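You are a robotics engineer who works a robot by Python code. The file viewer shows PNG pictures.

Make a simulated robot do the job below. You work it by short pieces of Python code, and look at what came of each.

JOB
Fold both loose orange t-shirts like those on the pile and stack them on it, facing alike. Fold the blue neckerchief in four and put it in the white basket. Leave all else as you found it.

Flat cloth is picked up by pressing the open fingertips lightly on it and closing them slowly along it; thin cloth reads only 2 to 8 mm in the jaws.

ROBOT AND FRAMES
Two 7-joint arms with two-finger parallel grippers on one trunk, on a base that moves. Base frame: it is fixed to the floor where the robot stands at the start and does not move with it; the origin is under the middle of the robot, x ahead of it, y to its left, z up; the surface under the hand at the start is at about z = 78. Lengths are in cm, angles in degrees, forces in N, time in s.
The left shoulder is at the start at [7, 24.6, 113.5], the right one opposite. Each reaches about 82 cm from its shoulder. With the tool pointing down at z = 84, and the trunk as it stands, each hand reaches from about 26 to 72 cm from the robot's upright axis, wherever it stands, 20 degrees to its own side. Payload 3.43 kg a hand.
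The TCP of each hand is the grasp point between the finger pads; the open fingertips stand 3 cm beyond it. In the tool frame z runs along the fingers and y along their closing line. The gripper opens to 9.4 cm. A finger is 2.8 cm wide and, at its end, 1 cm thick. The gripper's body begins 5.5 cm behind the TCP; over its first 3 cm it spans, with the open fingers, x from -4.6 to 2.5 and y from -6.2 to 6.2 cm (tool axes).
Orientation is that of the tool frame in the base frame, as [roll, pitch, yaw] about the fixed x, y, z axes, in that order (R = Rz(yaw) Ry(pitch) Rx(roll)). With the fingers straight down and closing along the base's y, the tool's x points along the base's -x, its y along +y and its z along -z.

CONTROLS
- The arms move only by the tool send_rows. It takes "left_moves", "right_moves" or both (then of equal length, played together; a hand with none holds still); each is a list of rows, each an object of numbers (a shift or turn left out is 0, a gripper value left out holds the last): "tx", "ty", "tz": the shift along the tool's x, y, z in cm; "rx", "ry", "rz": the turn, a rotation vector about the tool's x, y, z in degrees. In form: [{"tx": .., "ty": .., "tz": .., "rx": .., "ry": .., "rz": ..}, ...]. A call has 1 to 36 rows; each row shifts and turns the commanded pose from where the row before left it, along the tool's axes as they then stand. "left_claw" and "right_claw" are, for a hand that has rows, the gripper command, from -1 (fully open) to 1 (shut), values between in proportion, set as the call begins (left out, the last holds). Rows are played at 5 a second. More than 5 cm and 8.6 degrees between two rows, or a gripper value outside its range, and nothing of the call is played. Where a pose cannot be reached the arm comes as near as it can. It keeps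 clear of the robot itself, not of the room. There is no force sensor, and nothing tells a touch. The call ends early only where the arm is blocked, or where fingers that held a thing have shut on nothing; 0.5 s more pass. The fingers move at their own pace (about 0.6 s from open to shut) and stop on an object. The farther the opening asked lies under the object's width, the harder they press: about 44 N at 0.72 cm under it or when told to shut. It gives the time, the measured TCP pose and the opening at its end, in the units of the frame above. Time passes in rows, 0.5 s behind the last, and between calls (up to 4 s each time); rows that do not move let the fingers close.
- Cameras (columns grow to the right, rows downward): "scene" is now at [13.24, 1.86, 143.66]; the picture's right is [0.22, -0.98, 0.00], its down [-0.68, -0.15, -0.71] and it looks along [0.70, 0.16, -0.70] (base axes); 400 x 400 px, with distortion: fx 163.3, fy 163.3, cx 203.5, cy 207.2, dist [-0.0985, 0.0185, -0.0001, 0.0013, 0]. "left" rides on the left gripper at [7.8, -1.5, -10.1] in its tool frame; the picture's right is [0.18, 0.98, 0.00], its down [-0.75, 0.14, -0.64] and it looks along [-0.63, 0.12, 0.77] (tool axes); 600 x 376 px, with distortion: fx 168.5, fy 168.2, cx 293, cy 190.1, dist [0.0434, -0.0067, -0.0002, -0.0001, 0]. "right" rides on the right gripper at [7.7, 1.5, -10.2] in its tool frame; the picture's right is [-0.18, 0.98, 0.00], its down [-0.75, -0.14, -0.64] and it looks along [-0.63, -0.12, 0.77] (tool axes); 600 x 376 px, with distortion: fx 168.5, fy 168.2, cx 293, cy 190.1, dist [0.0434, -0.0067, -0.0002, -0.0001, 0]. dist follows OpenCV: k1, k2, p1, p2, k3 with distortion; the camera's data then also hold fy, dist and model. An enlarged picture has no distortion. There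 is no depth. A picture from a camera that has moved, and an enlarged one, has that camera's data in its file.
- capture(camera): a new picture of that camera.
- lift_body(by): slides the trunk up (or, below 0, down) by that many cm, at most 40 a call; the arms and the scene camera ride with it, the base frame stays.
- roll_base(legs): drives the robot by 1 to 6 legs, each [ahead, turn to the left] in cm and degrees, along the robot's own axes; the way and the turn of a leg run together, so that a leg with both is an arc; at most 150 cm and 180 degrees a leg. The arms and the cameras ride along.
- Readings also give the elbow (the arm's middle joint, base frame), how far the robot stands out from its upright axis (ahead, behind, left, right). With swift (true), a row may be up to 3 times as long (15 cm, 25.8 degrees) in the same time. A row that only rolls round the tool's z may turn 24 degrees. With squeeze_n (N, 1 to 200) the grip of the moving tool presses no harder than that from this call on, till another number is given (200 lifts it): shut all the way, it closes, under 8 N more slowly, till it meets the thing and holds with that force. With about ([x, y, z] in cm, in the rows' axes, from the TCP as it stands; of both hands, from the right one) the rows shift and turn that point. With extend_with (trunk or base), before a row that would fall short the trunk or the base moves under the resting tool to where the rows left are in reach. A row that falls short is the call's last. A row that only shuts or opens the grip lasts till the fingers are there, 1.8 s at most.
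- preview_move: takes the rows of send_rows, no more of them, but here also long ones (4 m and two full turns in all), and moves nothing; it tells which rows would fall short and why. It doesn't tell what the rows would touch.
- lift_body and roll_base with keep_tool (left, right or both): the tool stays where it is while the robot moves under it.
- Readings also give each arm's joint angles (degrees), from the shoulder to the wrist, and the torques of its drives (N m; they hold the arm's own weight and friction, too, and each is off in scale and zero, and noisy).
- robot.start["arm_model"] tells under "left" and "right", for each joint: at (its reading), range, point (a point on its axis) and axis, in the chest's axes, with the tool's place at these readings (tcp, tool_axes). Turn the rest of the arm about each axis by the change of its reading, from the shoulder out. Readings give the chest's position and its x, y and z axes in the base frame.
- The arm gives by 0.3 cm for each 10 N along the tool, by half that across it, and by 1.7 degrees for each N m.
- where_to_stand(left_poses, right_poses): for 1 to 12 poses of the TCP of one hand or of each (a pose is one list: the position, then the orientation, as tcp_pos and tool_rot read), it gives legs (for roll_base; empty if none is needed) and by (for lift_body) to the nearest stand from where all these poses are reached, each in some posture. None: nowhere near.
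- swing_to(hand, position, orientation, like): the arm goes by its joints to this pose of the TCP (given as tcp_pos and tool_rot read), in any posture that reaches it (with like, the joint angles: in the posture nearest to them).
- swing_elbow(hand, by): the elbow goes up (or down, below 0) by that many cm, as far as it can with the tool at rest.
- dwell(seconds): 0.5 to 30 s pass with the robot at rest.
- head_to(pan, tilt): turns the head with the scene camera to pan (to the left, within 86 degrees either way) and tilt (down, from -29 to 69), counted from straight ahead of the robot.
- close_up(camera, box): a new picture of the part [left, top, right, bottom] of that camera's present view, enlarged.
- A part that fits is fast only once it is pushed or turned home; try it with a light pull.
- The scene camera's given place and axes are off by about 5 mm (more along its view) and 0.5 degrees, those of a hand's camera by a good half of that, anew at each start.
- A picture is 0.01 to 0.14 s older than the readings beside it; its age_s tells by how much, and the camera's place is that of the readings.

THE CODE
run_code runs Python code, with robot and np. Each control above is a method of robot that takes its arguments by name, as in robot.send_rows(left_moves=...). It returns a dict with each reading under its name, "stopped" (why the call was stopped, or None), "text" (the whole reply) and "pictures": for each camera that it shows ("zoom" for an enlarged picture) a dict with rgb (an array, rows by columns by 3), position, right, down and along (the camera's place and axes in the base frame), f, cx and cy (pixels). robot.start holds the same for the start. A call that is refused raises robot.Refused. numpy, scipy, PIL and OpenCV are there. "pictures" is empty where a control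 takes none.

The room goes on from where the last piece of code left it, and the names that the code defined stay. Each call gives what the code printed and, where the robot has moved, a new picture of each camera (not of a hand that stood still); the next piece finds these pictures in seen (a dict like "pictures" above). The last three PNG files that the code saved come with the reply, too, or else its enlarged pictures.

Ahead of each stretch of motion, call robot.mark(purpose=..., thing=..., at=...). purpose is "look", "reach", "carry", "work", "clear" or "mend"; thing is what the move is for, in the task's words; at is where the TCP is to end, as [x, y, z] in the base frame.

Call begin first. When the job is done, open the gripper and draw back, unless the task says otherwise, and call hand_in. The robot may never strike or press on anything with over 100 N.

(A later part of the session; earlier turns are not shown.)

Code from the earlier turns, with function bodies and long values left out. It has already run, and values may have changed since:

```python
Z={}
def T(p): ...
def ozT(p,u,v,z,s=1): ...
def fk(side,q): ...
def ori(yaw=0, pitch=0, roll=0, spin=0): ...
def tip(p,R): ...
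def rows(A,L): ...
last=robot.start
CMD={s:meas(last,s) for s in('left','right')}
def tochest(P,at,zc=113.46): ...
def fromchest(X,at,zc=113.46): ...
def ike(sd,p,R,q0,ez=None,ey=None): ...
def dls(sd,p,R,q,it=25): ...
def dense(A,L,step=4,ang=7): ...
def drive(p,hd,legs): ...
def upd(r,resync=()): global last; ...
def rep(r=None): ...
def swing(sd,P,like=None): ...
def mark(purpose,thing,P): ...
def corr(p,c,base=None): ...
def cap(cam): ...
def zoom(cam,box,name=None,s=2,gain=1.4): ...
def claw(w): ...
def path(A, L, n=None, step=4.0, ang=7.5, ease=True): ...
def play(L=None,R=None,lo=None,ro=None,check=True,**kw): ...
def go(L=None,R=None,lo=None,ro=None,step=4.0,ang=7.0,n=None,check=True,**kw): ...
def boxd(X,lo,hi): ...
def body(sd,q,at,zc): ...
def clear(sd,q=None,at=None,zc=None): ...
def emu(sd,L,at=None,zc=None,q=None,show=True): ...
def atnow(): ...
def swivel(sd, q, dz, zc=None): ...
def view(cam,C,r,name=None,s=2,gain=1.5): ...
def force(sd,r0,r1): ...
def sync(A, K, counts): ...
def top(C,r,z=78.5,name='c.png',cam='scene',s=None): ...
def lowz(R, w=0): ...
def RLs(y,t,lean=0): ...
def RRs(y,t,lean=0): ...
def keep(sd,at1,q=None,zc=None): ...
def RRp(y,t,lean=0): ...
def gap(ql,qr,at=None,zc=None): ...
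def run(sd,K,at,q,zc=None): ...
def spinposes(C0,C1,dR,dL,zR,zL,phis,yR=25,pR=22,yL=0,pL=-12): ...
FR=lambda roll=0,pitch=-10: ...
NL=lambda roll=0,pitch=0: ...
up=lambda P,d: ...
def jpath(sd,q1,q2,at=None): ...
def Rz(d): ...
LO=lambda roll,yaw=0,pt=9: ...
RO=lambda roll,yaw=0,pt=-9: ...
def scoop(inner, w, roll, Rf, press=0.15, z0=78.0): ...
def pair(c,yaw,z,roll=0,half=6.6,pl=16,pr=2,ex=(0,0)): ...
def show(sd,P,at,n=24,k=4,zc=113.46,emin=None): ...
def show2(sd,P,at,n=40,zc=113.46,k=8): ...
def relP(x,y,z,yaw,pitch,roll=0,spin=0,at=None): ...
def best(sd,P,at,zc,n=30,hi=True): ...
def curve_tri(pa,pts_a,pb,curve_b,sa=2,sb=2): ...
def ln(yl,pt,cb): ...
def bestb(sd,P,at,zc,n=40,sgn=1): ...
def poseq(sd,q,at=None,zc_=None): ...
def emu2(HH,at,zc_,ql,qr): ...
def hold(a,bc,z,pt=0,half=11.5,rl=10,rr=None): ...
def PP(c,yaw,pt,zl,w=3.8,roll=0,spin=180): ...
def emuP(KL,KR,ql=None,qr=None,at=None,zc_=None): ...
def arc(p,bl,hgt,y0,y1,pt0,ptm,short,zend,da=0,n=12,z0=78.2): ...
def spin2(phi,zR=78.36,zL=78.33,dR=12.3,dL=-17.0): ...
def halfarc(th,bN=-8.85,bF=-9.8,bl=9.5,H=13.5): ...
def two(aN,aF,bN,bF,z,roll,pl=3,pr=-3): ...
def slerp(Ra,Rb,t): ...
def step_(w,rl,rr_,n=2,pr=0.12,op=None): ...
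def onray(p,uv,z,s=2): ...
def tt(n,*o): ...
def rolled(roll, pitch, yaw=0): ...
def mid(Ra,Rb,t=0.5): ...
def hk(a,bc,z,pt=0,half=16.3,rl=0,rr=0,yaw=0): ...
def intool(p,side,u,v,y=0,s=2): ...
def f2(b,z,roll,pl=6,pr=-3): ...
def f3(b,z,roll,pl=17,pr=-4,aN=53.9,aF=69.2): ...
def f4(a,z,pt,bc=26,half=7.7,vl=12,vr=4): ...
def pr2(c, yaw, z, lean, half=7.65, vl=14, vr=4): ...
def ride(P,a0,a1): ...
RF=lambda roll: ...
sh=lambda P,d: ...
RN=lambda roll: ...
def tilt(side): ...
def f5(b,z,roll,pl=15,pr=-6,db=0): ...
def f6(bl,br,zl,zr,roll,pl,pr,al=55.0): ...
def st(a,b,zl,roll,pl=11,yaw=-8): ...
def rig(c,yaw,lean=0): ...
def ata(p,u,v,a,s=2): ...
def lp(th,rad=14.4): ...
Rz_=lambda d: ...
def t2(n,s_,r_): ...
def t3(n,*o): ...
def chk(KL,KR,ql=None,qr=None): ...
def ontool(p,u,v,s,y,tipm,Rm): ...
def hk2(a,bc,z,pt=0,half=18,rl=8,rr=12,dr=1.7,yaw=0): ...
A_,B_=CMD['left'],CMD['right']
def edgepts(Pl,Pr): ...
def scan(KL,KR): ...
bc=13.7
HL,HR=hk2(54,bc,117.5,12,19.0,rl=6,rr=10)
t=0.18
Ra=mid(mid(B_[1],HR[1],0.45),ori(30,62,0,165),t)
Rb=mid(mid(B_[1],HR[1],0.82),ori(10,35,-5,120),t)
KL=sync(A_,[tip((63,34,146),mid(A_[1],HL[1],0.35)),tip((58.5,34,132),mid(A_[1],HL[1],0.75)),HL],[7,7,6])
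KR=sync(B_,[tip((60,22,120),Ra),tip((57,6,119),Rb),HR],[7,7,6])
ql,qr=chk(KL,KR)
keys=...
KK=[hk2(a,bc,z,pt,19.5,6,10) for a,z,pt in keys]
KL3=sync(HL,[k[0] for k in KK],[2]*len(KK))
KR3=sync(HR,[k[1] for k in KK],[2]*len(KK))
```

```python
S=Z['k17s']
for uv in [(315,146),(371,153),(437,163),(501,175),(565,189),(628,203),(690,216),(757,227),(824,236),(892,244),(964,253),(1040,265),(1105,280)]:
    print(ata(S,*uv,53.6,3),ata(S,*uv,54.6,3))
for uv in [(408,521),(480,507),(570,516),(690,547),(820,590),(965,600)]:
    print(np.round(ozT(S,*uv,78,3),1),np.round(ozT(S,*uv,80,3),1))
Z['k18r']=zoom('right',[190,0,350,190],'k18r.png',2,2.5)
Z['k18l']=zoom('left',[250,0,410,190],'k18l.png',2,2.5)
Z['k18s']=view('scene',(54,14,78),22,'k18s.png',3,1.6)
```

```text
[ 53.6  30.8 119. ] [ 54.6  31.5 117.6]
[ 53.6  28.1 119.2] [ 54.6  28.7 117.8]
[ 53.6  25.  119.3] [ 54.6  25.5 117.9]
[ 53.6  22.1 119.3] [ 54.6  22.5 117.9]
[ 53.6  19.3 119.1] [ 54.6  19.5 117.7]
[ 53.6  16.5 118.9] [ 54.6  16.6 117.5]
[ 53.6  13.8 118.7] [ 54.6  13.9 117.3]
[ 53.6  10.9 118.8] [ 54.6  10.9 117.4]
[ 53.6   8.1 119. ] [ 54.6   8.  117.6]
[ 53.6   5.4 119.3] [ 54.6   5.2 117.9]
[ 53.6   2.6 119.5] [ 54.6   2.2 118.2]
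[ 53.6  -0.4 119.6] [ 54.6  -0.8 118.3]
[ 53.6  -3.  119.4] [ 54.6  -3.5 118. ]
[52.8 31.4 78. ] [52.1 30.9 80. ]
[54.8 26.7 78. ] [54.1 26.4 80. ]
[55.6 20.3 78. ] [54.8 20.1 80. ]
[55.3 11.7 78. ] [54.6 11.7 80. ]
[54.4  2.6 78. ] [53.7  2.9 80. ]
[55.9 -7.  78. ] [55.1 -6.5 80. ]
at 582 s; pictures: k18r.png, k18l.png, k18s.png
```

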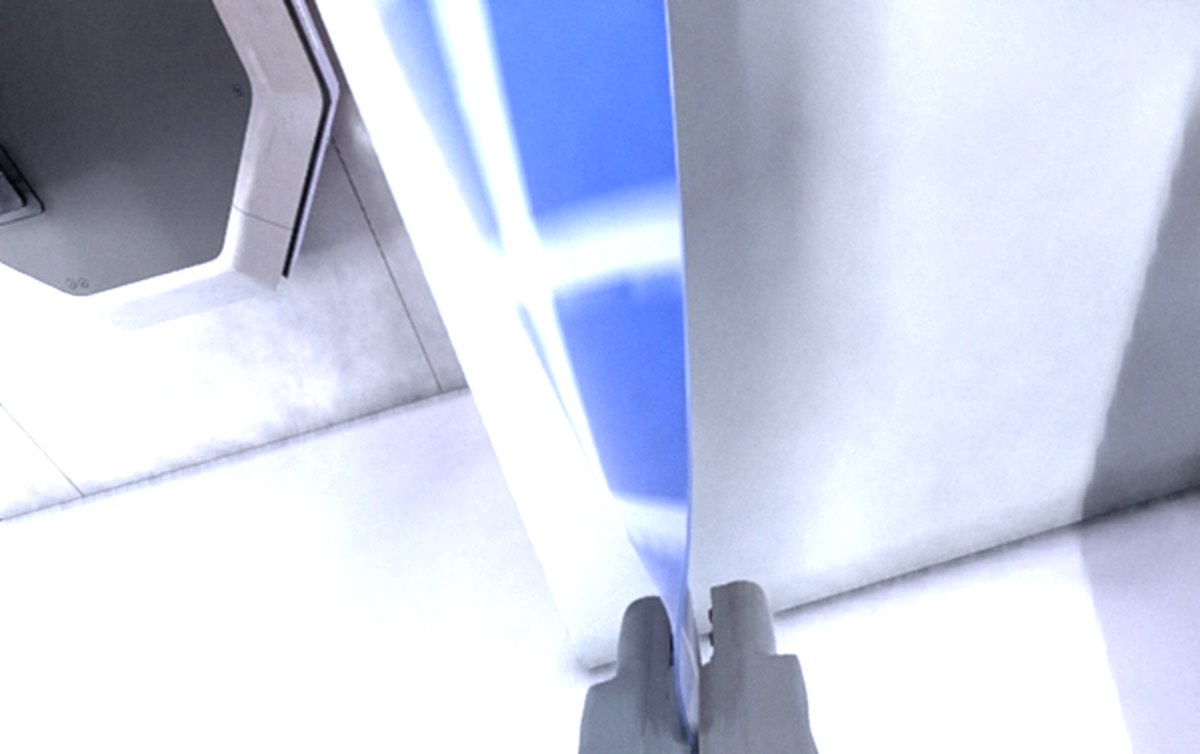

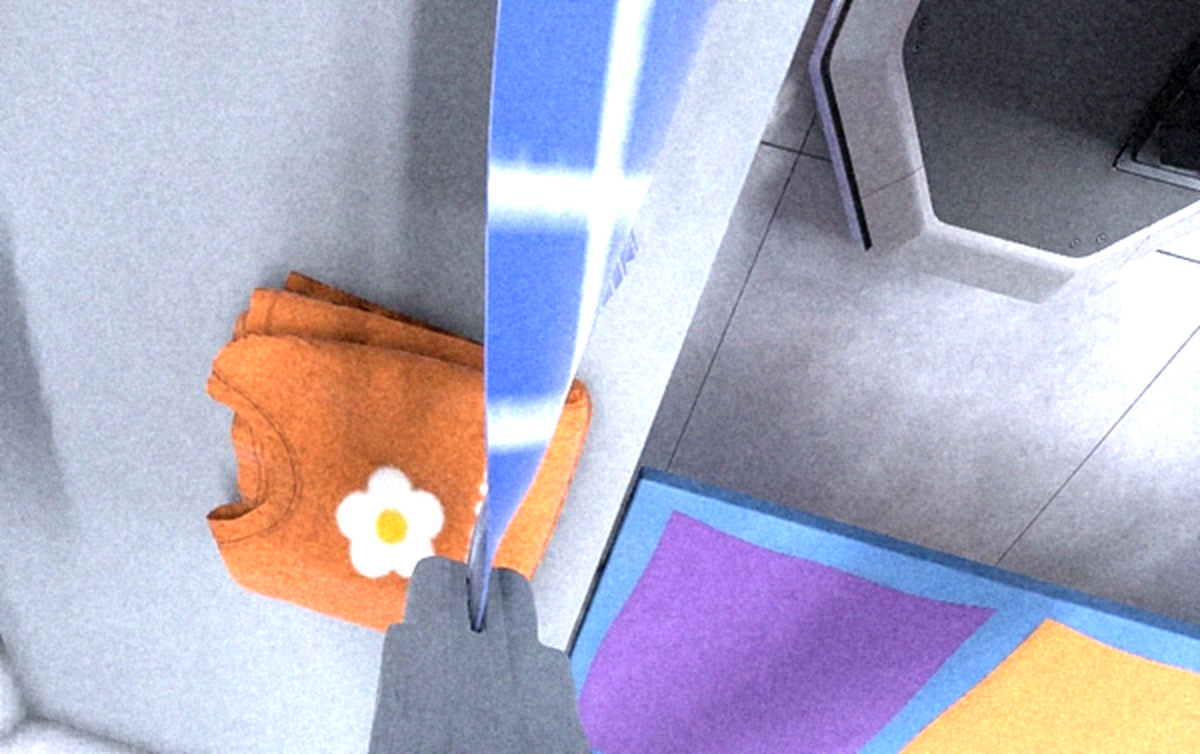

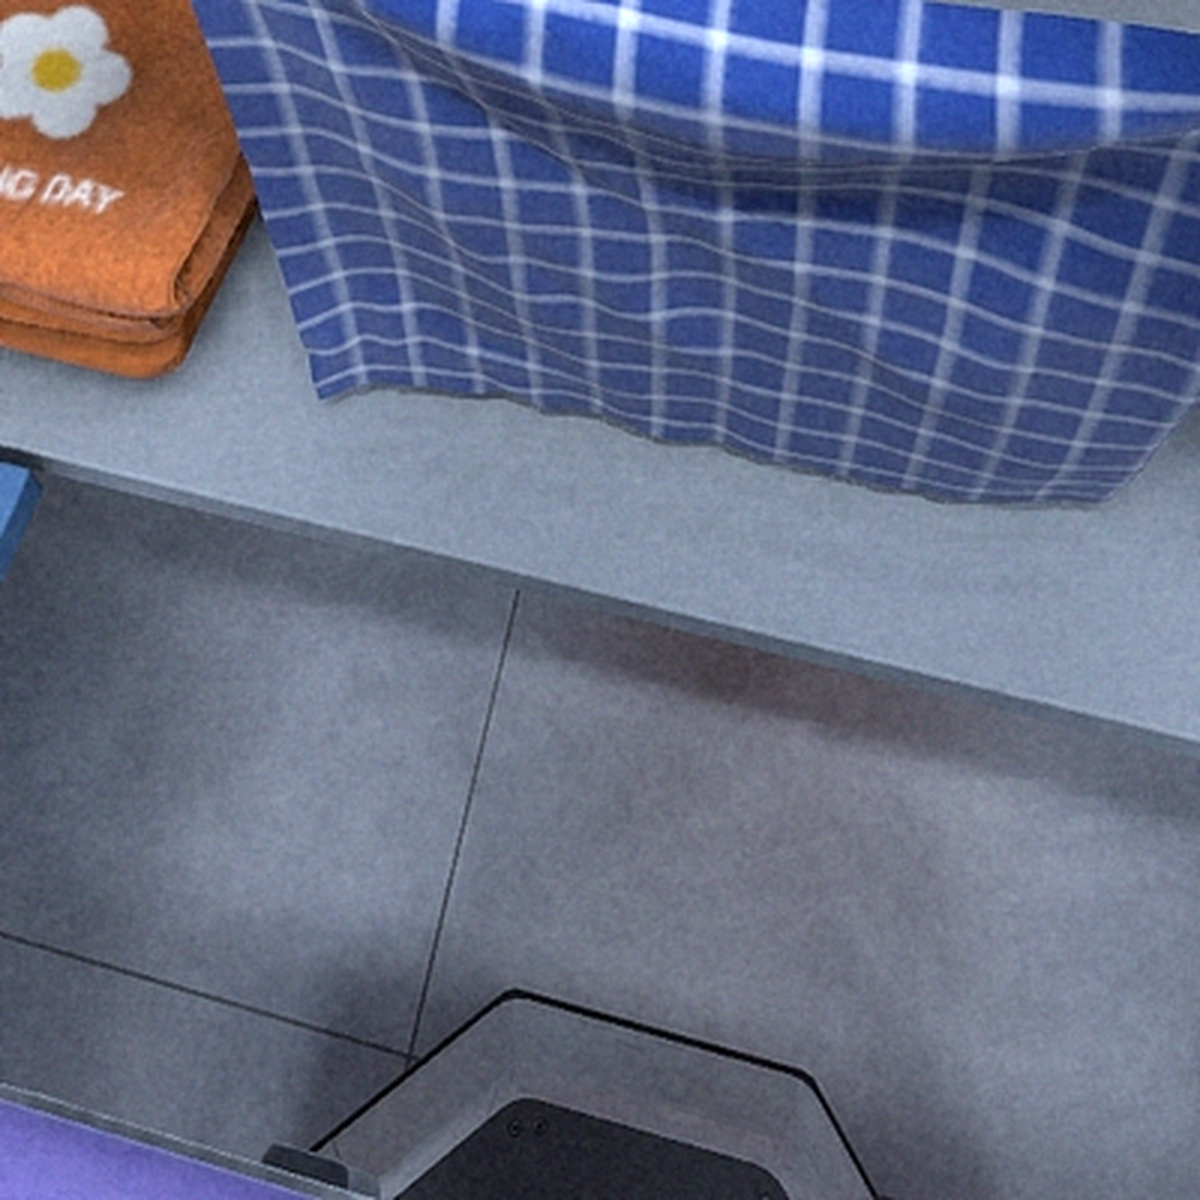

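```python
bc=13.95
keys=[(54,114.6,12),(57.5,111,16),(64,105,24),(71,99,33),(77.5,93.8,40)]
KK=[hk2(a,bc,z,pt,19.3,5,9,dr=1.9) for a,z,pt in keys]
cn=[3,3,4,4,4]
KL=sync(CMD['left'],[k[0] for k in KK],cn); KR=sync(CMD['right'],[k[1] for k in KK],cn)
chk(KL,KR)
print([round(float(np.linalg.norm(np.subtract(*edgepts(a,b)))),1) for a,b in zip(KL,KR)])
mark('work','blue neckerchief',KK[-1][0])
play(KL,KR)
rep()
Z['k19s']=view('scene',(64,14,80),24,'k19s.png',3,1.6)
```

```text
wall 2.2 gap 13.4 shelf 6.4 err 0.0 [ 80.  46.  78.  96.  21.  66. -35.] [109.  11.  31.  87.  47.  47.   2.]
[34.6, 34.9, 35.0, 35.0, 35.0, 35.0, 35.0, 35.0, 35.0, 35.0, 35.0, 35.0, 35.0, 35.0, 35.0, 35.0, 35.0, 35.0]
l tip [77.31 33.26 93.96] d [-0.18  0.    0.16] ang 0.3 op 0.17 q [ 81.  48.  78.  97.  21.  66. -35.] elb [ 41.  54. 122.] tq [19.08, 1.59, 7.4, 2.38]
r tip [78.61 -5.44 92.41] d [-0.12 -0.09  0.07] ang 0.2 op 0.61 q [110.  10.  31.  88.  47.  47.   3.] elb [ 48. -18. 133.] tq [18.19, 0.81, 4.05, -4.4]
t 585.8 stand (array([13.  , 10.56]), np.float64(0.20000000000000018)) zc 125.9 out [67.0, 27.0, 52.0, 35.0] stopped None
at 587 s; pictures: scene, right, left, k19s.png
```

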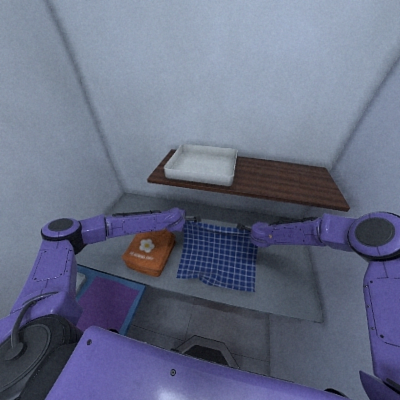

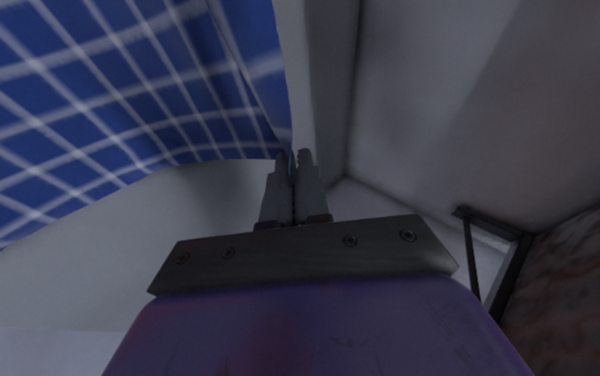

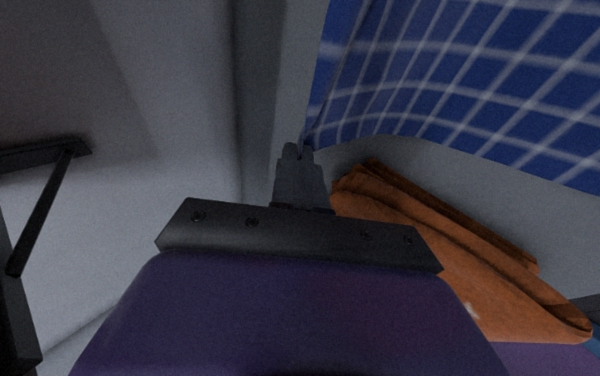

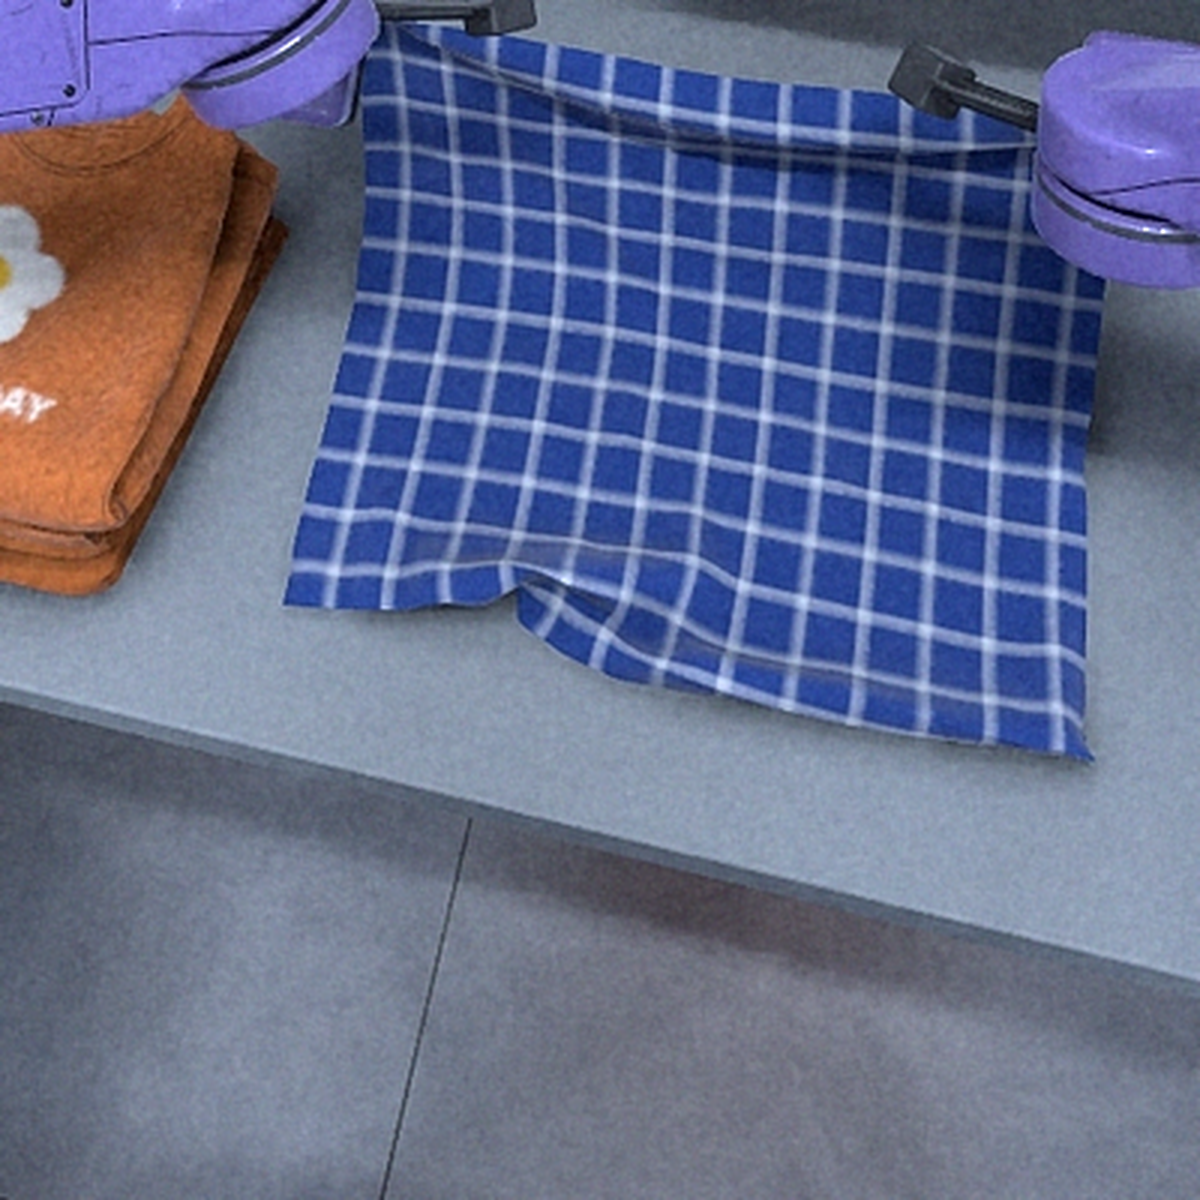

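```python
Z['k20s']=view('scene',(54,20,78),10,'k20s.png',3,1.7)
Z['k21s']=view('scene',(54,2,78),10,'k21s.png',3,1.7)
S=Z['k19s']
for uv in [(283,604),(400,608),(520,590),(620,680),(720,693),(855,723),(990,745),(1092,762)]:
    print(np.round(ozT(S,*uv,78.1,3),1))
print('left col',[np.round(ozT(S,*uv,78.1,3),1) for uv in [(335,572),(346,516),(358,459),(370,405),(382,353),(393,300)]])
print('right col',[np.round(ozT(S,*uv,78.1,3),1) for uv in [(1057,710),(1055,650),(1052,595),(1052,533),(1055,473),(1058,415)]])
print('mid col',[np.round(ozT(S,*uv,78.1,3),1) for uv in [(790,700),(797,660),(805,603),(812,545),(818,487),(822,430)]])
```

```text
[53.6 31.  78.1]
[54.6 25.4 78.1]
[56.7 20.  78.1]
[53.7 14.6 78.1]
[54.1  9.9 78.1]
[54.1  3.7 78.1]
[54.5 -2.3 78.1]
[54.7 -6.8 78.1]
left col [array([55.6, 29. , 78.1]), array([58.4, 29.3, 78.1]), array([61.4, 29.6, 78.1]), array([64.4, 29.9, 78.1]), array([67.4, 30.2, 78.1]), array([70.6, 30.5, 78.1])]
right col [array([56.6, -5.3, 78.1]), array([59.3, -5.2, 78.1]), array([61.9, -5. , 78.1]), array([65. , -5. , 78.1]), array([68.2, -5.2, 78.1]), array([71.5, -5.3, 78.1])]
mid col [array([54.5,  6.7, 78.1]), array([56.3,  6.6, 78.1]), array([59. ,  6.5, 78.1]), array([61.9,  6.5, 78.1]), array([64.9,  6.5, 78.1]), array([68. ,  6.6, 78.1])]
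at 587 s; pictures: k20s.png, k21s.png
```

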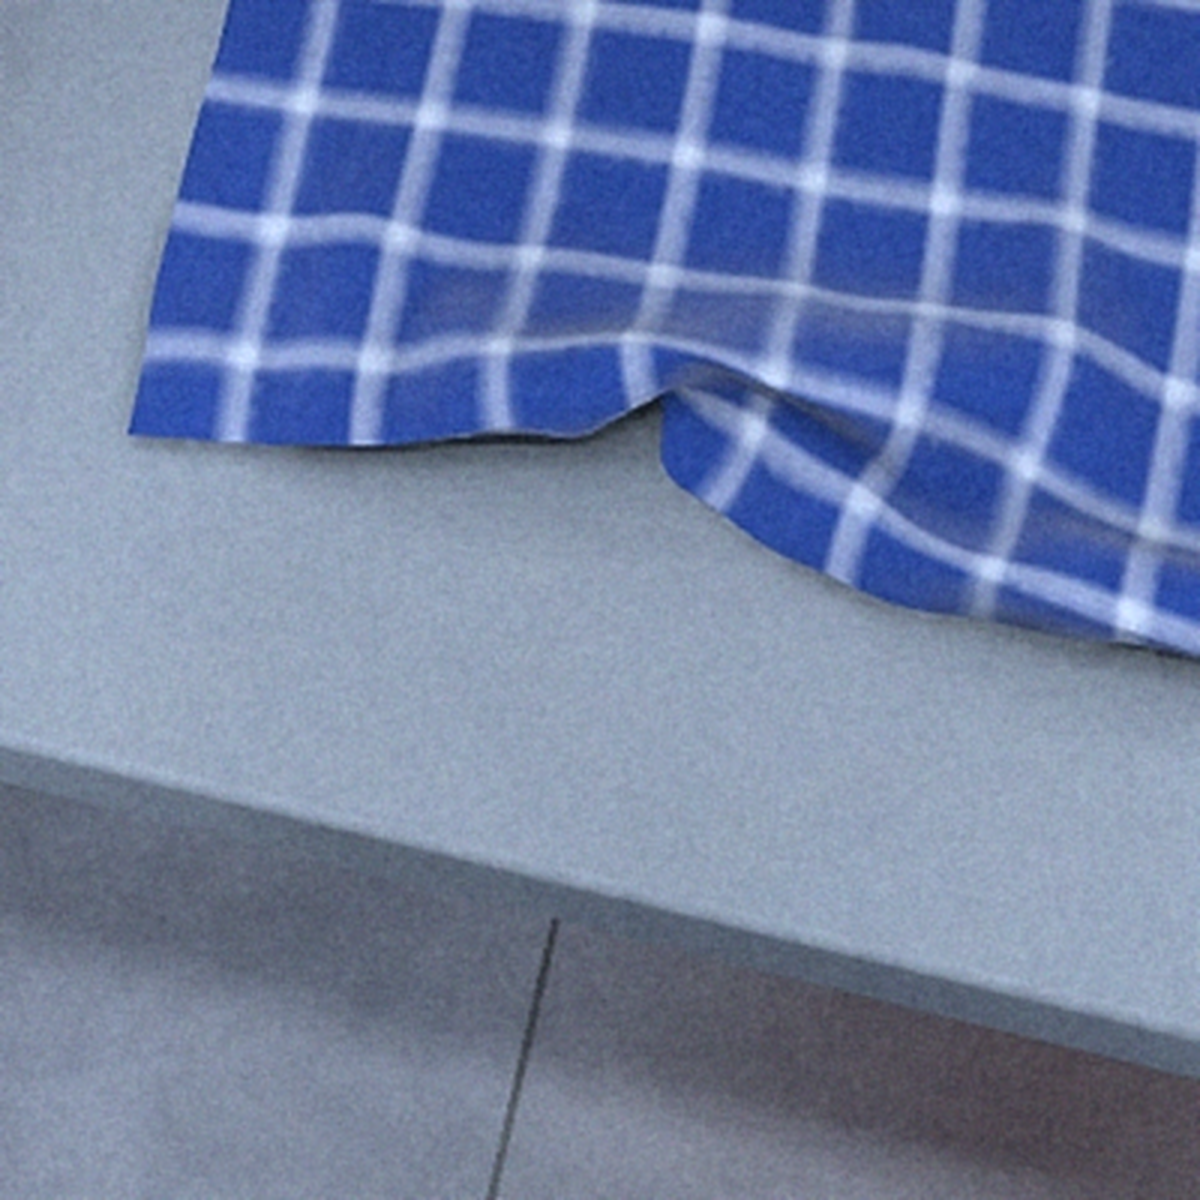

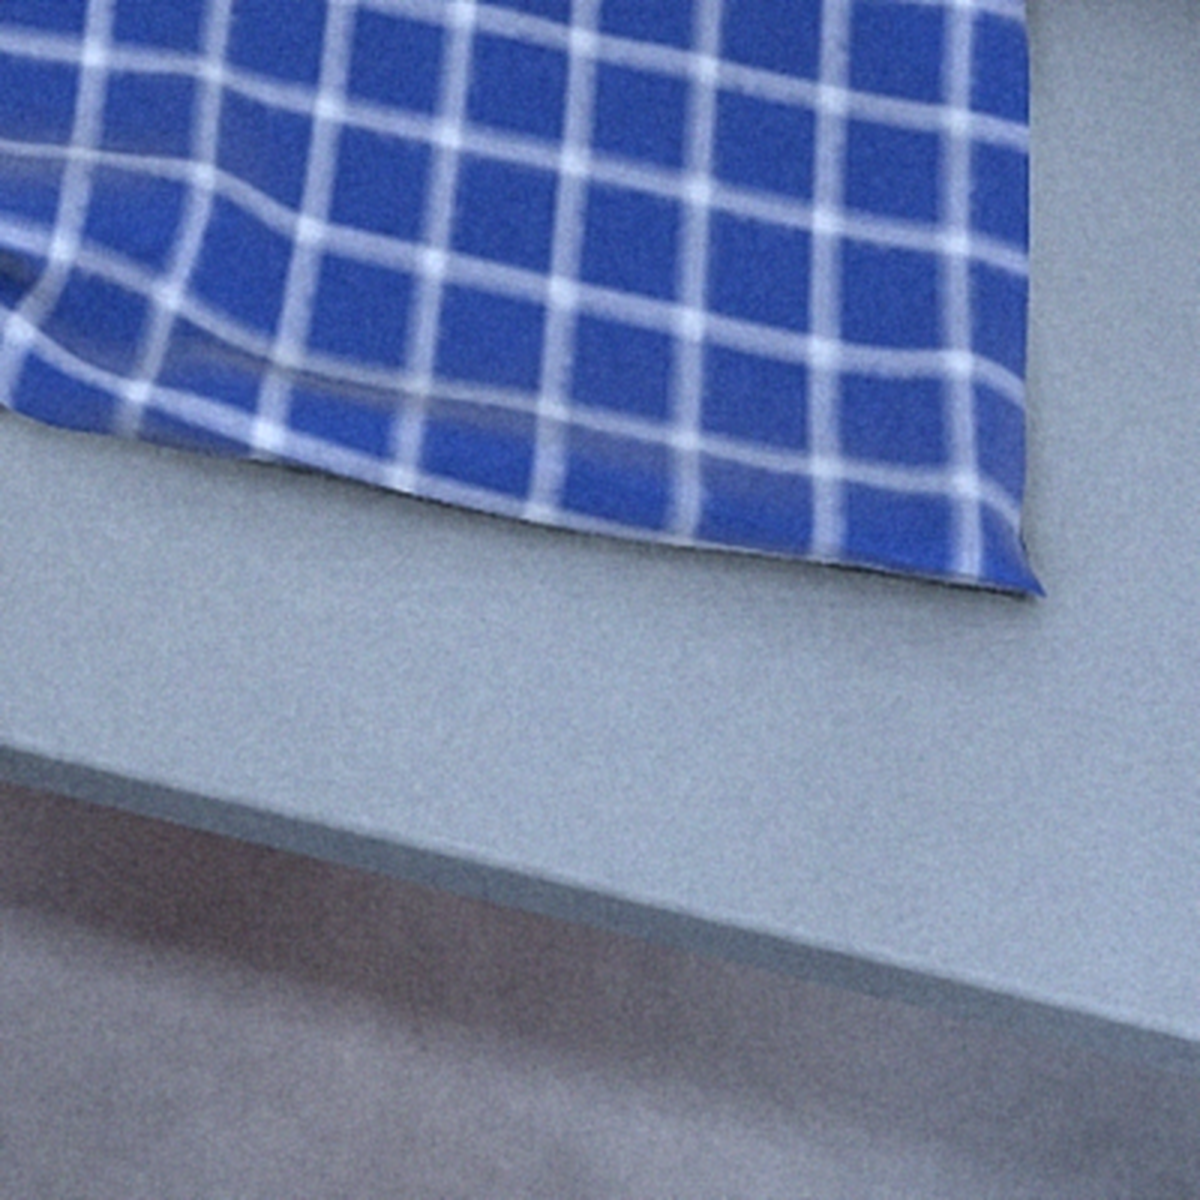

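```python
bc=14.3
def hkK(keys,cn,dr=2.4,half=19.3,A=None):
    KK=[hk2(a,bc,z,pt,half,5,9,dr=dr) for a,z,pt in keys]; A=A or (CMD['left'],CMD['right'])
    return sync(A[0],[k[0] for k in KK],cn),sync(A[1],[k[1] for k in KK],cn)
for atop,ptt in [(52,0),(52,8),(53.5,0)]:
    KL,KR=hkK([(71,101,30),(61,111,14),(atop,117.5,ptt)],[3,4,4])
    print(atop,ptt,end=' '); ql,qr=chk(KL,KR)
```

```text
52 0 wall 2.7 gap 14.0 shelf 5.2 err 0.0 [119.  62.  83. 123.  63. 129. -75.] [153.  31.  44. 121. 105.  89. -56.]
52 8 wall 2.1 gap 14.0 shelf 5.2 err 0.0 [119.  66.  85. 130.  60. 125. -69.] [157.  33.  44. 127. 100.  83. -48.]
53.5 0 wall 3.3 gap 14.0 shelf 5.2 err 0.0 [119.  60.  82. 120.  63. 128. -76.] [152.  30.  44. 118. 104.  89. -58.]
at 587 s; pictures: none, as the robot has not moved
```

```python
S=Z['k19s']
for uv,z in [((118,588),78.5),((288,235),79),((125,525),86),((240,140),86),((278,172),83),((135,545),83)]: print(np.round(ozT(S,*uv,z,3),1))
```

```text
[52.5 38.9 78.5]
[72.8 37.2 79. ]
[52.7 37.1 86. ]
[73.8 39.4 86. ]
[74.2 37.8 83. ]
[53.  37.3 83. ]
at 587 s; pictures: none, as the robot has not moved
```

```python
bc=13.95
KL,KR=hkK([(71,101,30),(61,111,14),(52,117.5,0)],[3,4,4])
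zc=last['chest position'][2]; q0=np.array(last['right_joint angles'])
p,R=tochest(CMD['right'],atnow(),zc)
e0=fk('right',q0)[2][3]; print(e0,fromchest(e0,atnow(),zc))
for dy in (0,3,6,9):
    q,e=ike('right',p,R,q0,ey=e0[1]+dy); print(dy,np.round(q),np.round(fromchest(fk('right',q)[2][3],atnow(),zc),1),end=' ')
    chk(KL,KR,None,q)
```

```text
[ 34.9  -28.29   7.37] [ 48.   -17.61 133.27]
0 [110.  10.  30.  87.  48.  46.   3.] [ 48.  -17.6 133.4] wall 2.8 gap 14.0 shelf 5.2 err 0.0 [119.  61.  83. 123.  64. 129. -74.] [155.  31.  43. 122. 105.  88. -57.]
3 [114.   4.  23.  87.  53.  39.  10.] [ 47.7 -14.6 135. ] wall 4.7 gap 14.0 shelf 5.2 err 0.0 [119.  61.  83. 123.  64. 129. -74.] [159.  27.  38. 122. 112.  83. -59.]
6 [116.  -3.  16.  87.  58.  33.  17.] [ 47.3 -11.6 136. ] wall 6.3 gap 14.0 shelf 5.2 err 0.0 [119.  61.  83. 123.  64. 129. -74.] [162.  23.  35. 122. 117.  80. -61.]
9 [117. -10.  10.  87.  62.  27.  24.] [ 46.6  -8.6 136.5] wall 7.5 gap 14.0 shelf 5.2 err 0.0 [119.  61.  83. 123.  64. 129. -74.] [164.  20.  33. 122. 121.  77. -63.]
at 587 s; pictures: none, as the robot has not moved
```

```python
mark('mend','blue neckerchief',KL[-1])
r=robot.swing_elbow(hand='right',by=2.5); upd(r)
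print(np.round(last['right_joint angles']), r['stopped'])
KL,KR=hkK([(71,101,30),(61,111,14),(52,117.7,2)],[3,4,5])
ql,qr=chk(KL,KR)
assert clear('right',qr)['wall']>3.5
play(KL,KR)
r=robot.dwell(seconds=1); upd(r)
rep(); print(clear('right'))
Z['k22s']=view('scene',(53,14,88),24,'k22s.png',3,1.6)
```

```text
[114.   1.  21.  88.  54.  38.  13.] None
wall 5.1 gap 14.0 shelf 5.2 err 0.0 [119.  62.  84. 125.  63. 128. -73.] [161.  26.  37. 123. 113.  80. -58.]
l tip [ 51.79  33.22 117.72] d [-0.22 -0.03  0.02] ang 0.2 op 0.17 q [121.  64.  83. 126.  63. 128. -73.] elb [ 33.  59. 133.] tq [12.67, -1.9, 6.04, -2.45]
r tip [ 51.93  -5.46 115.35] d [-0.17 -0.11  0.05] ang 0.3 op 0.61 q [157.  29.  42. 123. 108.  84. -55.] elb [ 32. -27. 149.] tq [10.26, -0.37, 3.9, -6.31]
t 592.5 stand (array([13.  , 10.56]), np.float64(0.20000000000000018)) zc 125.98 out [44.0, 27.0, 56.0, 44.0] stopped None
{'shelf': 20.9, 'wall': 3.7, 'table': 42.0}
at 593 s; pictures: scene, right, left, k22s.png
```

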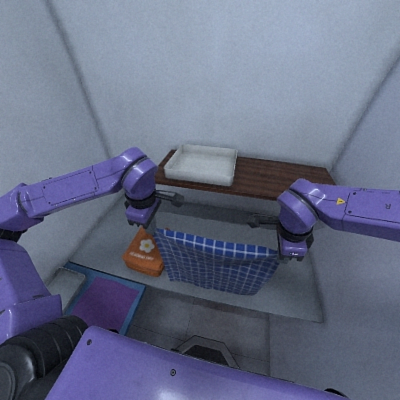

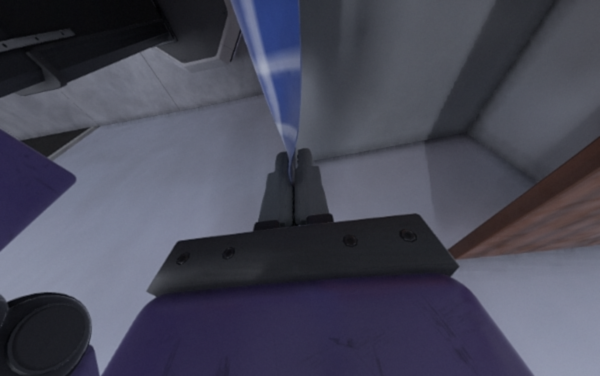

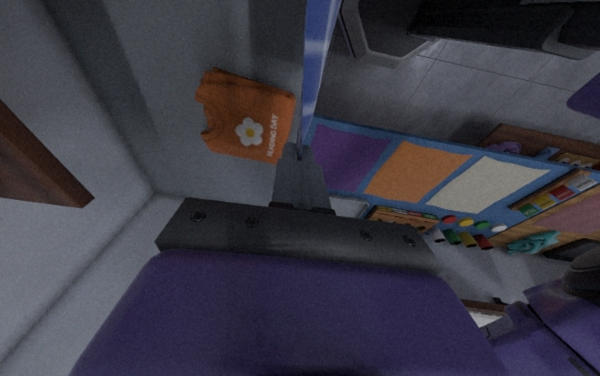

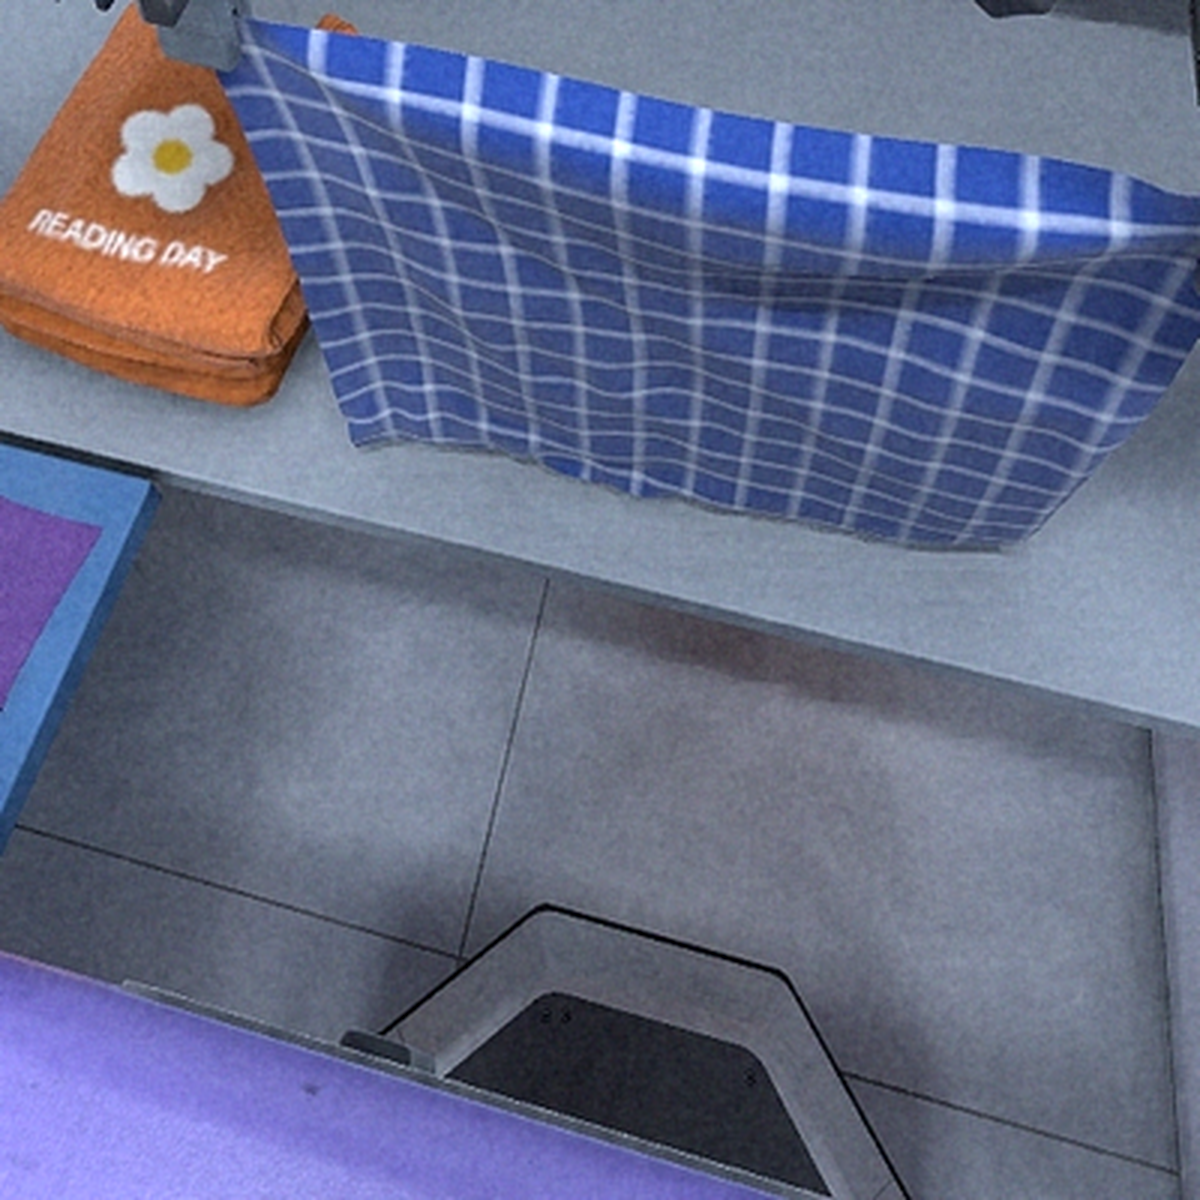

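```python
Z['k23s']=view('scene',(53,23,79),10,'k23s.png',3,1.9)
Z['k24s']=view('scene',(53,3,79),10,'k24s.png',3,1.9)
Z['k24l']=zoom('left',[285,0,365,130],'k24l.png',2,2.5)
```

```text
at 594 s; pictures: k23s.png, k24s.png, k24l.png
```

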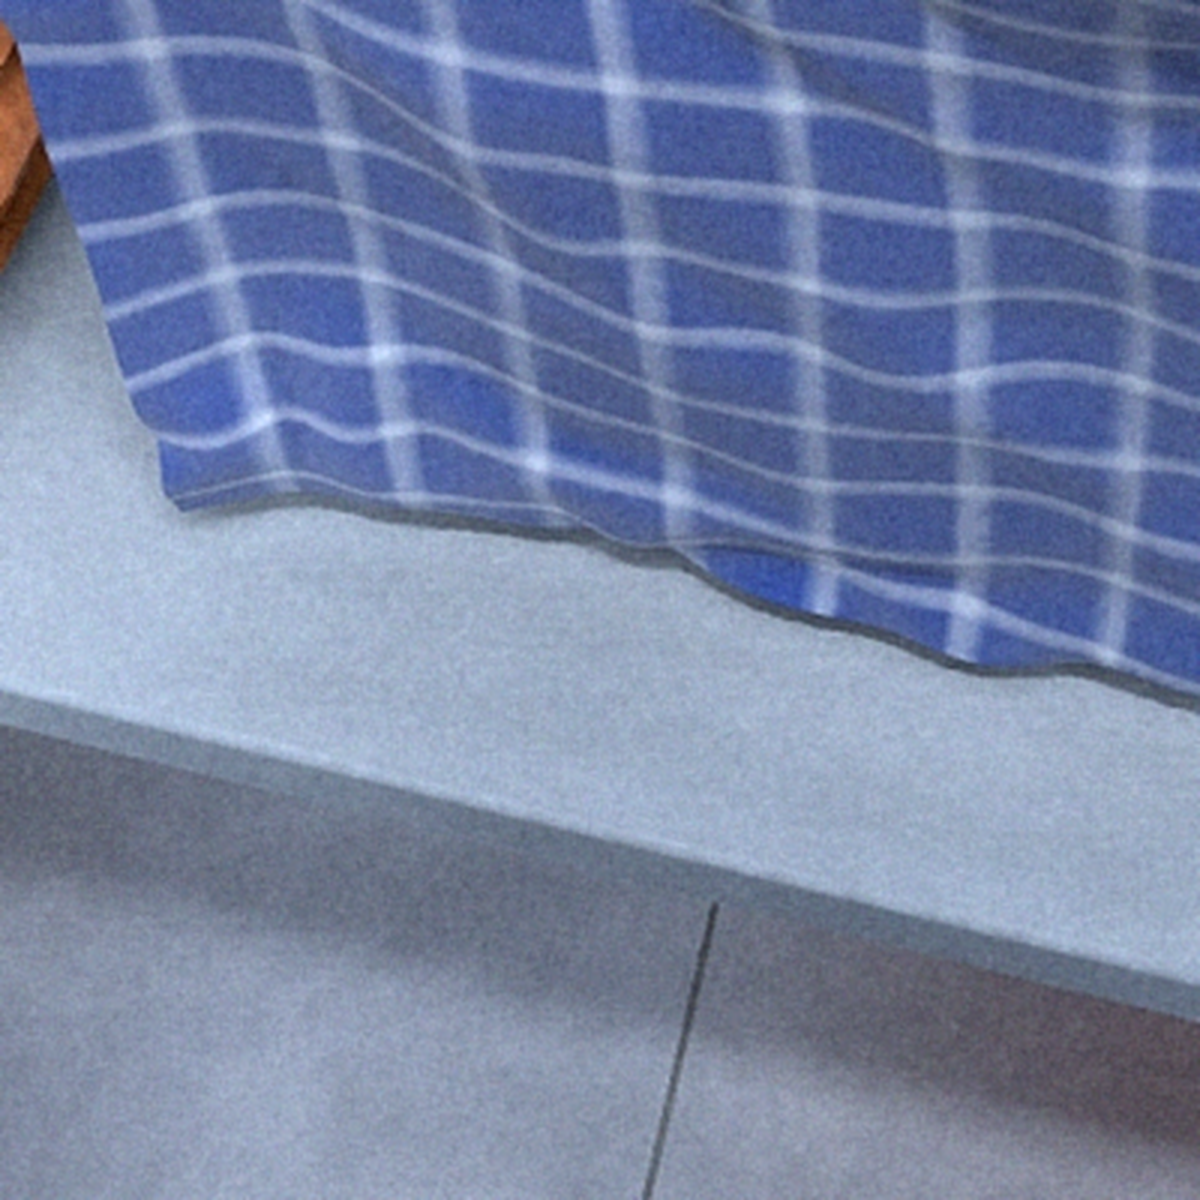

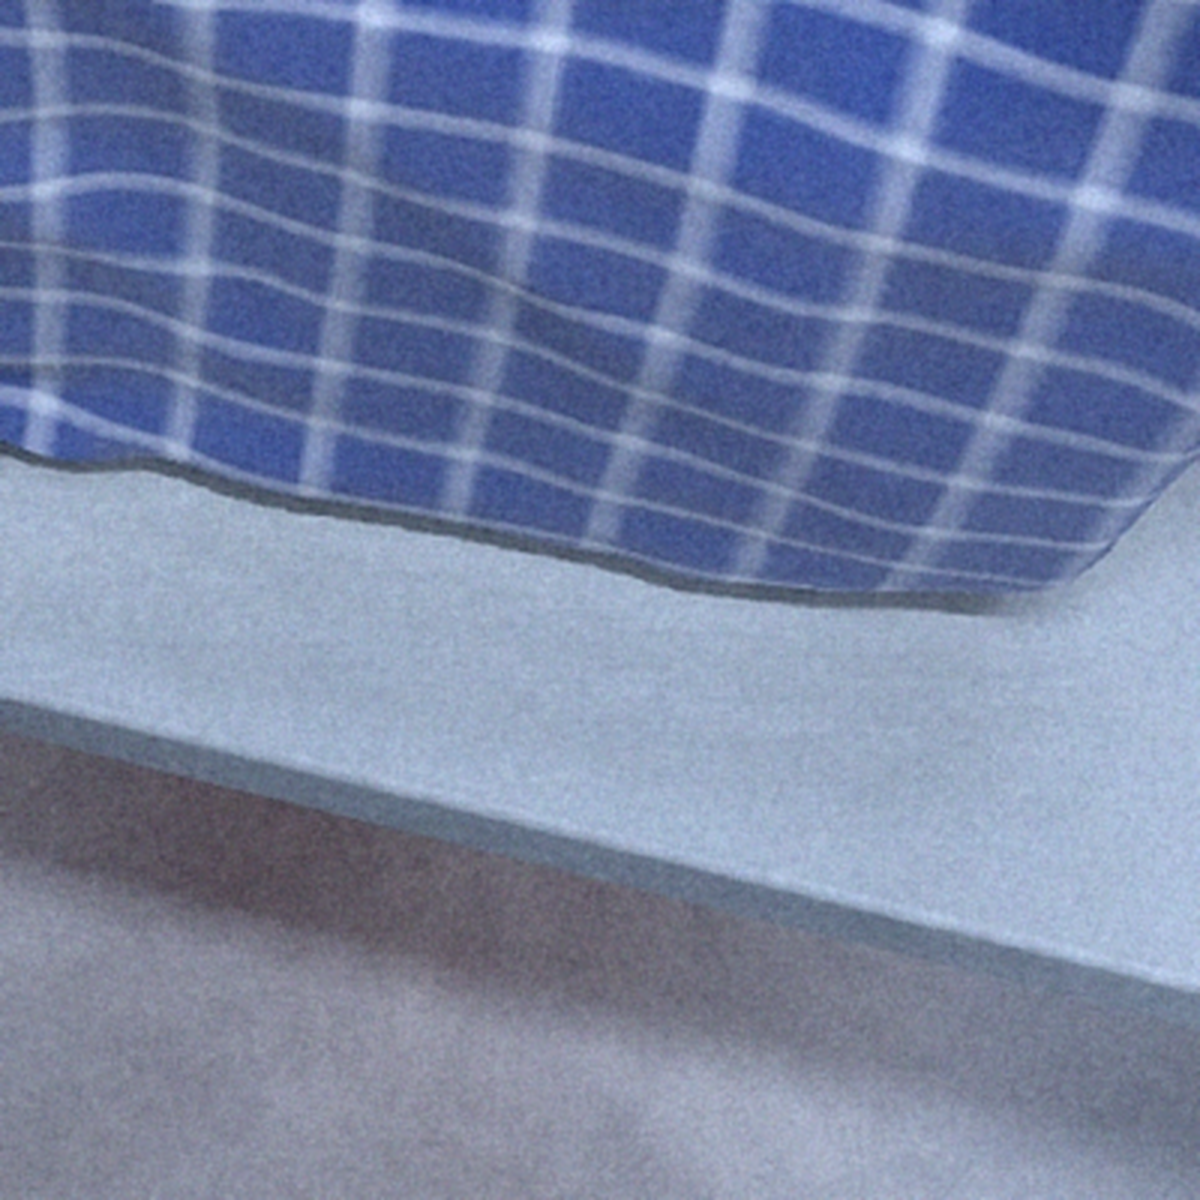

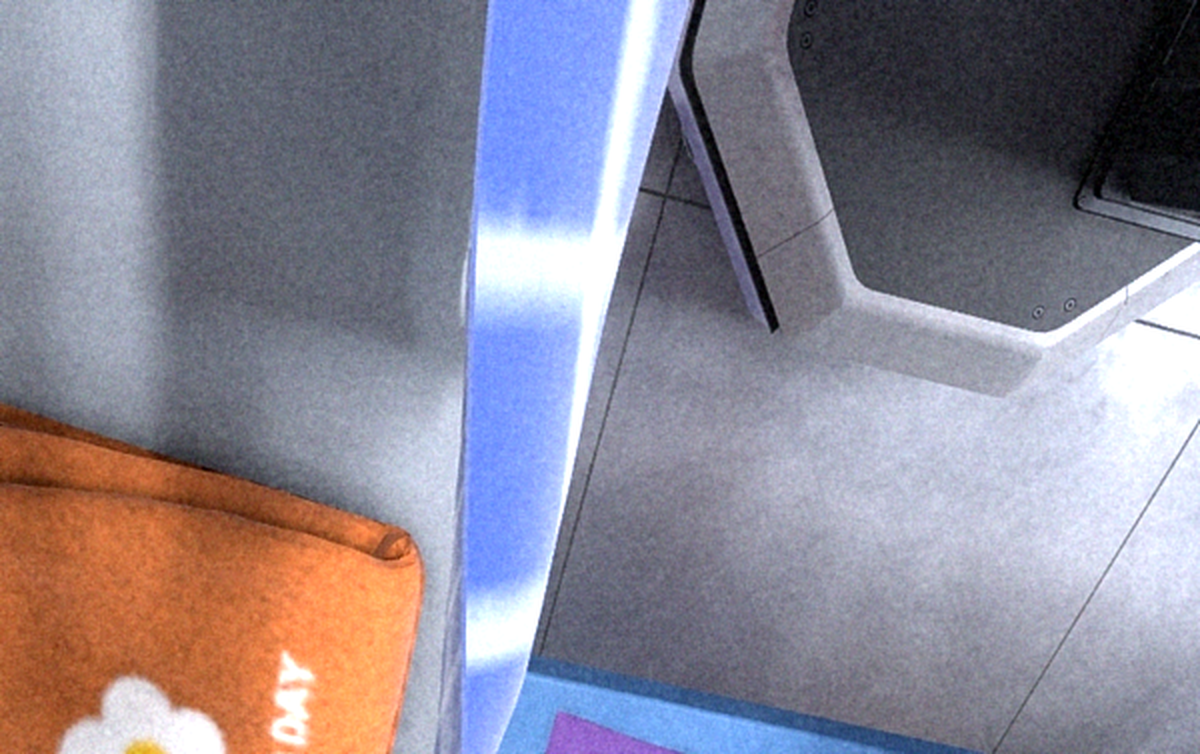

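```python
S=Z['k23s']; print([np.round(ozT(S,*uv,79.2,3),1) for uv in [(182,510),(300,492),(560,522),(820,612),(980,665),(1190,690)]])
S=Z['k24s']; print([np.round(ozT(S,*uv,79.2,3),1) for uv in [(320,495),(600,555),(900,590),(1060,585)]])
KL,KR=hkK([(46,117.9,-13),(42.3,116.5,-22),(42.3,111.5,-22),(48,110.5,-10),(56,109,8),(65,106,24)],[3,3,3,3,4,5])
ql,qr=emuP(KL,KR)
print(robot.preview_move(left_moves=rows(CMD['left'],KL),right_moves=rows(CMD['right'],KR))['text'])
```

```text
[array([51.2, 32.8, 79.2]), array([52.1, 30.4, 79.2]), array([52.7, 24.8, 79.2]), array([52.1, 19. , 79.2]), array([51.8, 15.5, 79.2]), array([52.2, 11.2, 79.2])]
[array([52.2,  9.7, 79.2]), array([52.3,  3.6, 79.2]), array([53. , -2.7, 79.2]), array([53.8, -6.1, 79.2])]
[ 50.  33. 118.] [121.  63.  83. 125.  66. 131. -74.] | [ 50.  -5. 115.] [158.  30.  41. 124. 110.  88. -59.] gap 14.1 shelf 22.9 22.0 wall 3.1 [0.0, 0.0]
[ 48.  33. 118.] [121.  63.  82. 126.  68. 134. -76.] | [ 47.  -5. 116.] [158.  31.  42. 125. 113.  92. -61.] gap 14.1 shelf 23.7 23.1 wall 2.8 [0.0, 0.0]
[ 46.  33. 118.] [121.  63.  81. 126.  71. 137. -77.] | [ 45.  -5. 116.] [157.  31.  42. 125. 115.  95. -64.] gap 14.1 shelf 24.2 23.8 wall 2.7 [0.0, 0.0]
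[ 44.  33. 118.] [121.  63.  81. 127.  72. 139. -77.] | [ 44.  -5. 115.] [157.  32.  42. 127. 116.  97. -64.] gap 14.1 shelf 25.0 24.8 wall 2.4 [0.0, 0.0]
[ 43.  33. 117.] [120.  64.  81. 129.  74. 139. -77.] | [ 42.  -5. 115.] [157.  32.  42. 128. 118.  97. -64.] gap 14.1 shelf 25.5 25.6 wall 2.2 [0.0, 0.0]
[ 42.  33. 116.] [119.  64.  80. 129.  75. 140. -77.] | [ 41.  -5. 114.] [155.  32.  42. 128. 118.  98. -65.] gap 14.1 shelf 25.3 25.6 wall 2.4 [0.0, 0.0]
[ 42.  33. 115.] [117.  65.  80. 130.  74. 137. -75.] | [ 41.  -5. 113.] [153.  31.  41. 129. 118.  95. -63.] gap 14.1 shelf 24.9 25.2 wall 2.5 [0.0, 0.0]
[ 42.  33. 113.] [114.  65.  79. 131.  73. 133. -73.] | [ 41.  -5. 111.] [150.  31.  41. 129. 118.  91. -61.] gap 14.1 shelf 24.4 24.9 wall 2.9 [0.0, 0.0]
[ 42.  33. 112.] [112.  65.  78. 131.  73. 131. -72.] | [ 41.  -5. 109.] [149.  30.  40. 130. 117.  88. -59.] gap 14.1 shelf 24.1 24.8 wall 3.1 [0.0, 0.0]
[ 43.  33. 111.] [112.  66.  79. 132.  71. 129. -70.] | [ 43.  -5. 109.] [149.  30.  40. 130. 115.  85. -56.] gap 14.1 shelf 23.8 24.3 wall 3.2 [0.0, 0.0]
[ 46.  33. 111.] [112.  65.  79. 130.  68. 126. -70.] | [ 45.  -5. 108.] [149.  29.  39. 128. 113.  82. -55.] gap 14.1 shelf 22.2 22.6 wall 3.7 [0.0, 0.0]
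[ 48.  33. 110.] [112.  64.  79. 128.  66. 124. -69.] | [ 48.  -5. 108.] [148.  28.  38. 126. 111.  80. -54.] gap 14.1 shelf 20.7 20.8 wall 4.2 [0.0, 0.0]
[ 50.  33. 110.] [111.  64.  79. 128.  64. 121. -68.] | [ 50.  -5. 108.] [148.  27.  38. 125. 108.  76. -51.] gap 14.1 shelf 19.6 19.4 wall 4.6 [0.0, 0.0]
[ 52.  33. 110.] [110.  63.  79. 127.  61. 117. -66.] | [ 52.  -5. 107.] [148.  26.  37. 124. 106.  73. -48.] gap 14.1 shelf 18.4 18.1 wall 5.0 [0.0, 0.0]
[ 54.  33. 109.] [110.  63.  79. 127.  58. 114. -65.] | [ 54.  -5. 107.] [148.  25.  36. 123. 103.  69. -45.] gap 14.1 shelf 17.3 16.8 wall 5.5 [0.0, 0.0]
[ 56.  33. 109.] [108.  63.  79. 127.  55. 110. -63.] | [ 56.  -5. 107.] [147.  23.  35. 122. 100.  65. -41.] gap 14.1 shelf 16.3 15.6 wall 6.1 [0.0, 0.0]
[ 58.  33. 109.] [107.  62.  79. 125.  53. 107. -61.] | [ 58.  -5. 106.] [146.  22.  35. 121.  97.  62. -38.] gap 14.1 shelf 15.0 14.2 wall 6.7 [0.0, 0.0]
[ 60.  33. 108.] [106.  61.  79. 124.  50. 104. -59.] | [ 60.  -5. 106.] [144.  21.  34. 119.  94.  59. -35.] gap 14.1 shelf 13.8 12.8 wall 7.3 [0.0, 0.0]
[ 62.  33. 107.] [105.  61.  78. 123.  48. 100. -58.] | [ 62.  -5. 105.] [143.  19.  33. 117.  91.  56. -31.] gap 14.1 shelf 12.5 11.6 wall 8.0 [0.0, 0.0]
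[ 63.  33. 107.] [103.  60.  78. 122.  45.  97. -56.] | [ 64.  -5. 104.] [142.  18.  32. 116.  88.  53. -27.] gap 14.1 shelf 11.4 10.4 wall 8.8 [0.0, 0.0]
[ 65.  33. 106.] [101.  59.  78. 120.  42.  93. -53.] | [ 66.  -5. 104.] [140.  16.  30. 114.  84.  51. -22.] gap 14.1 shelf 10.2 9.2 wall 9.6 [0.0, 0.0]
every row is in reach
at 594 s; pictures: scene
```

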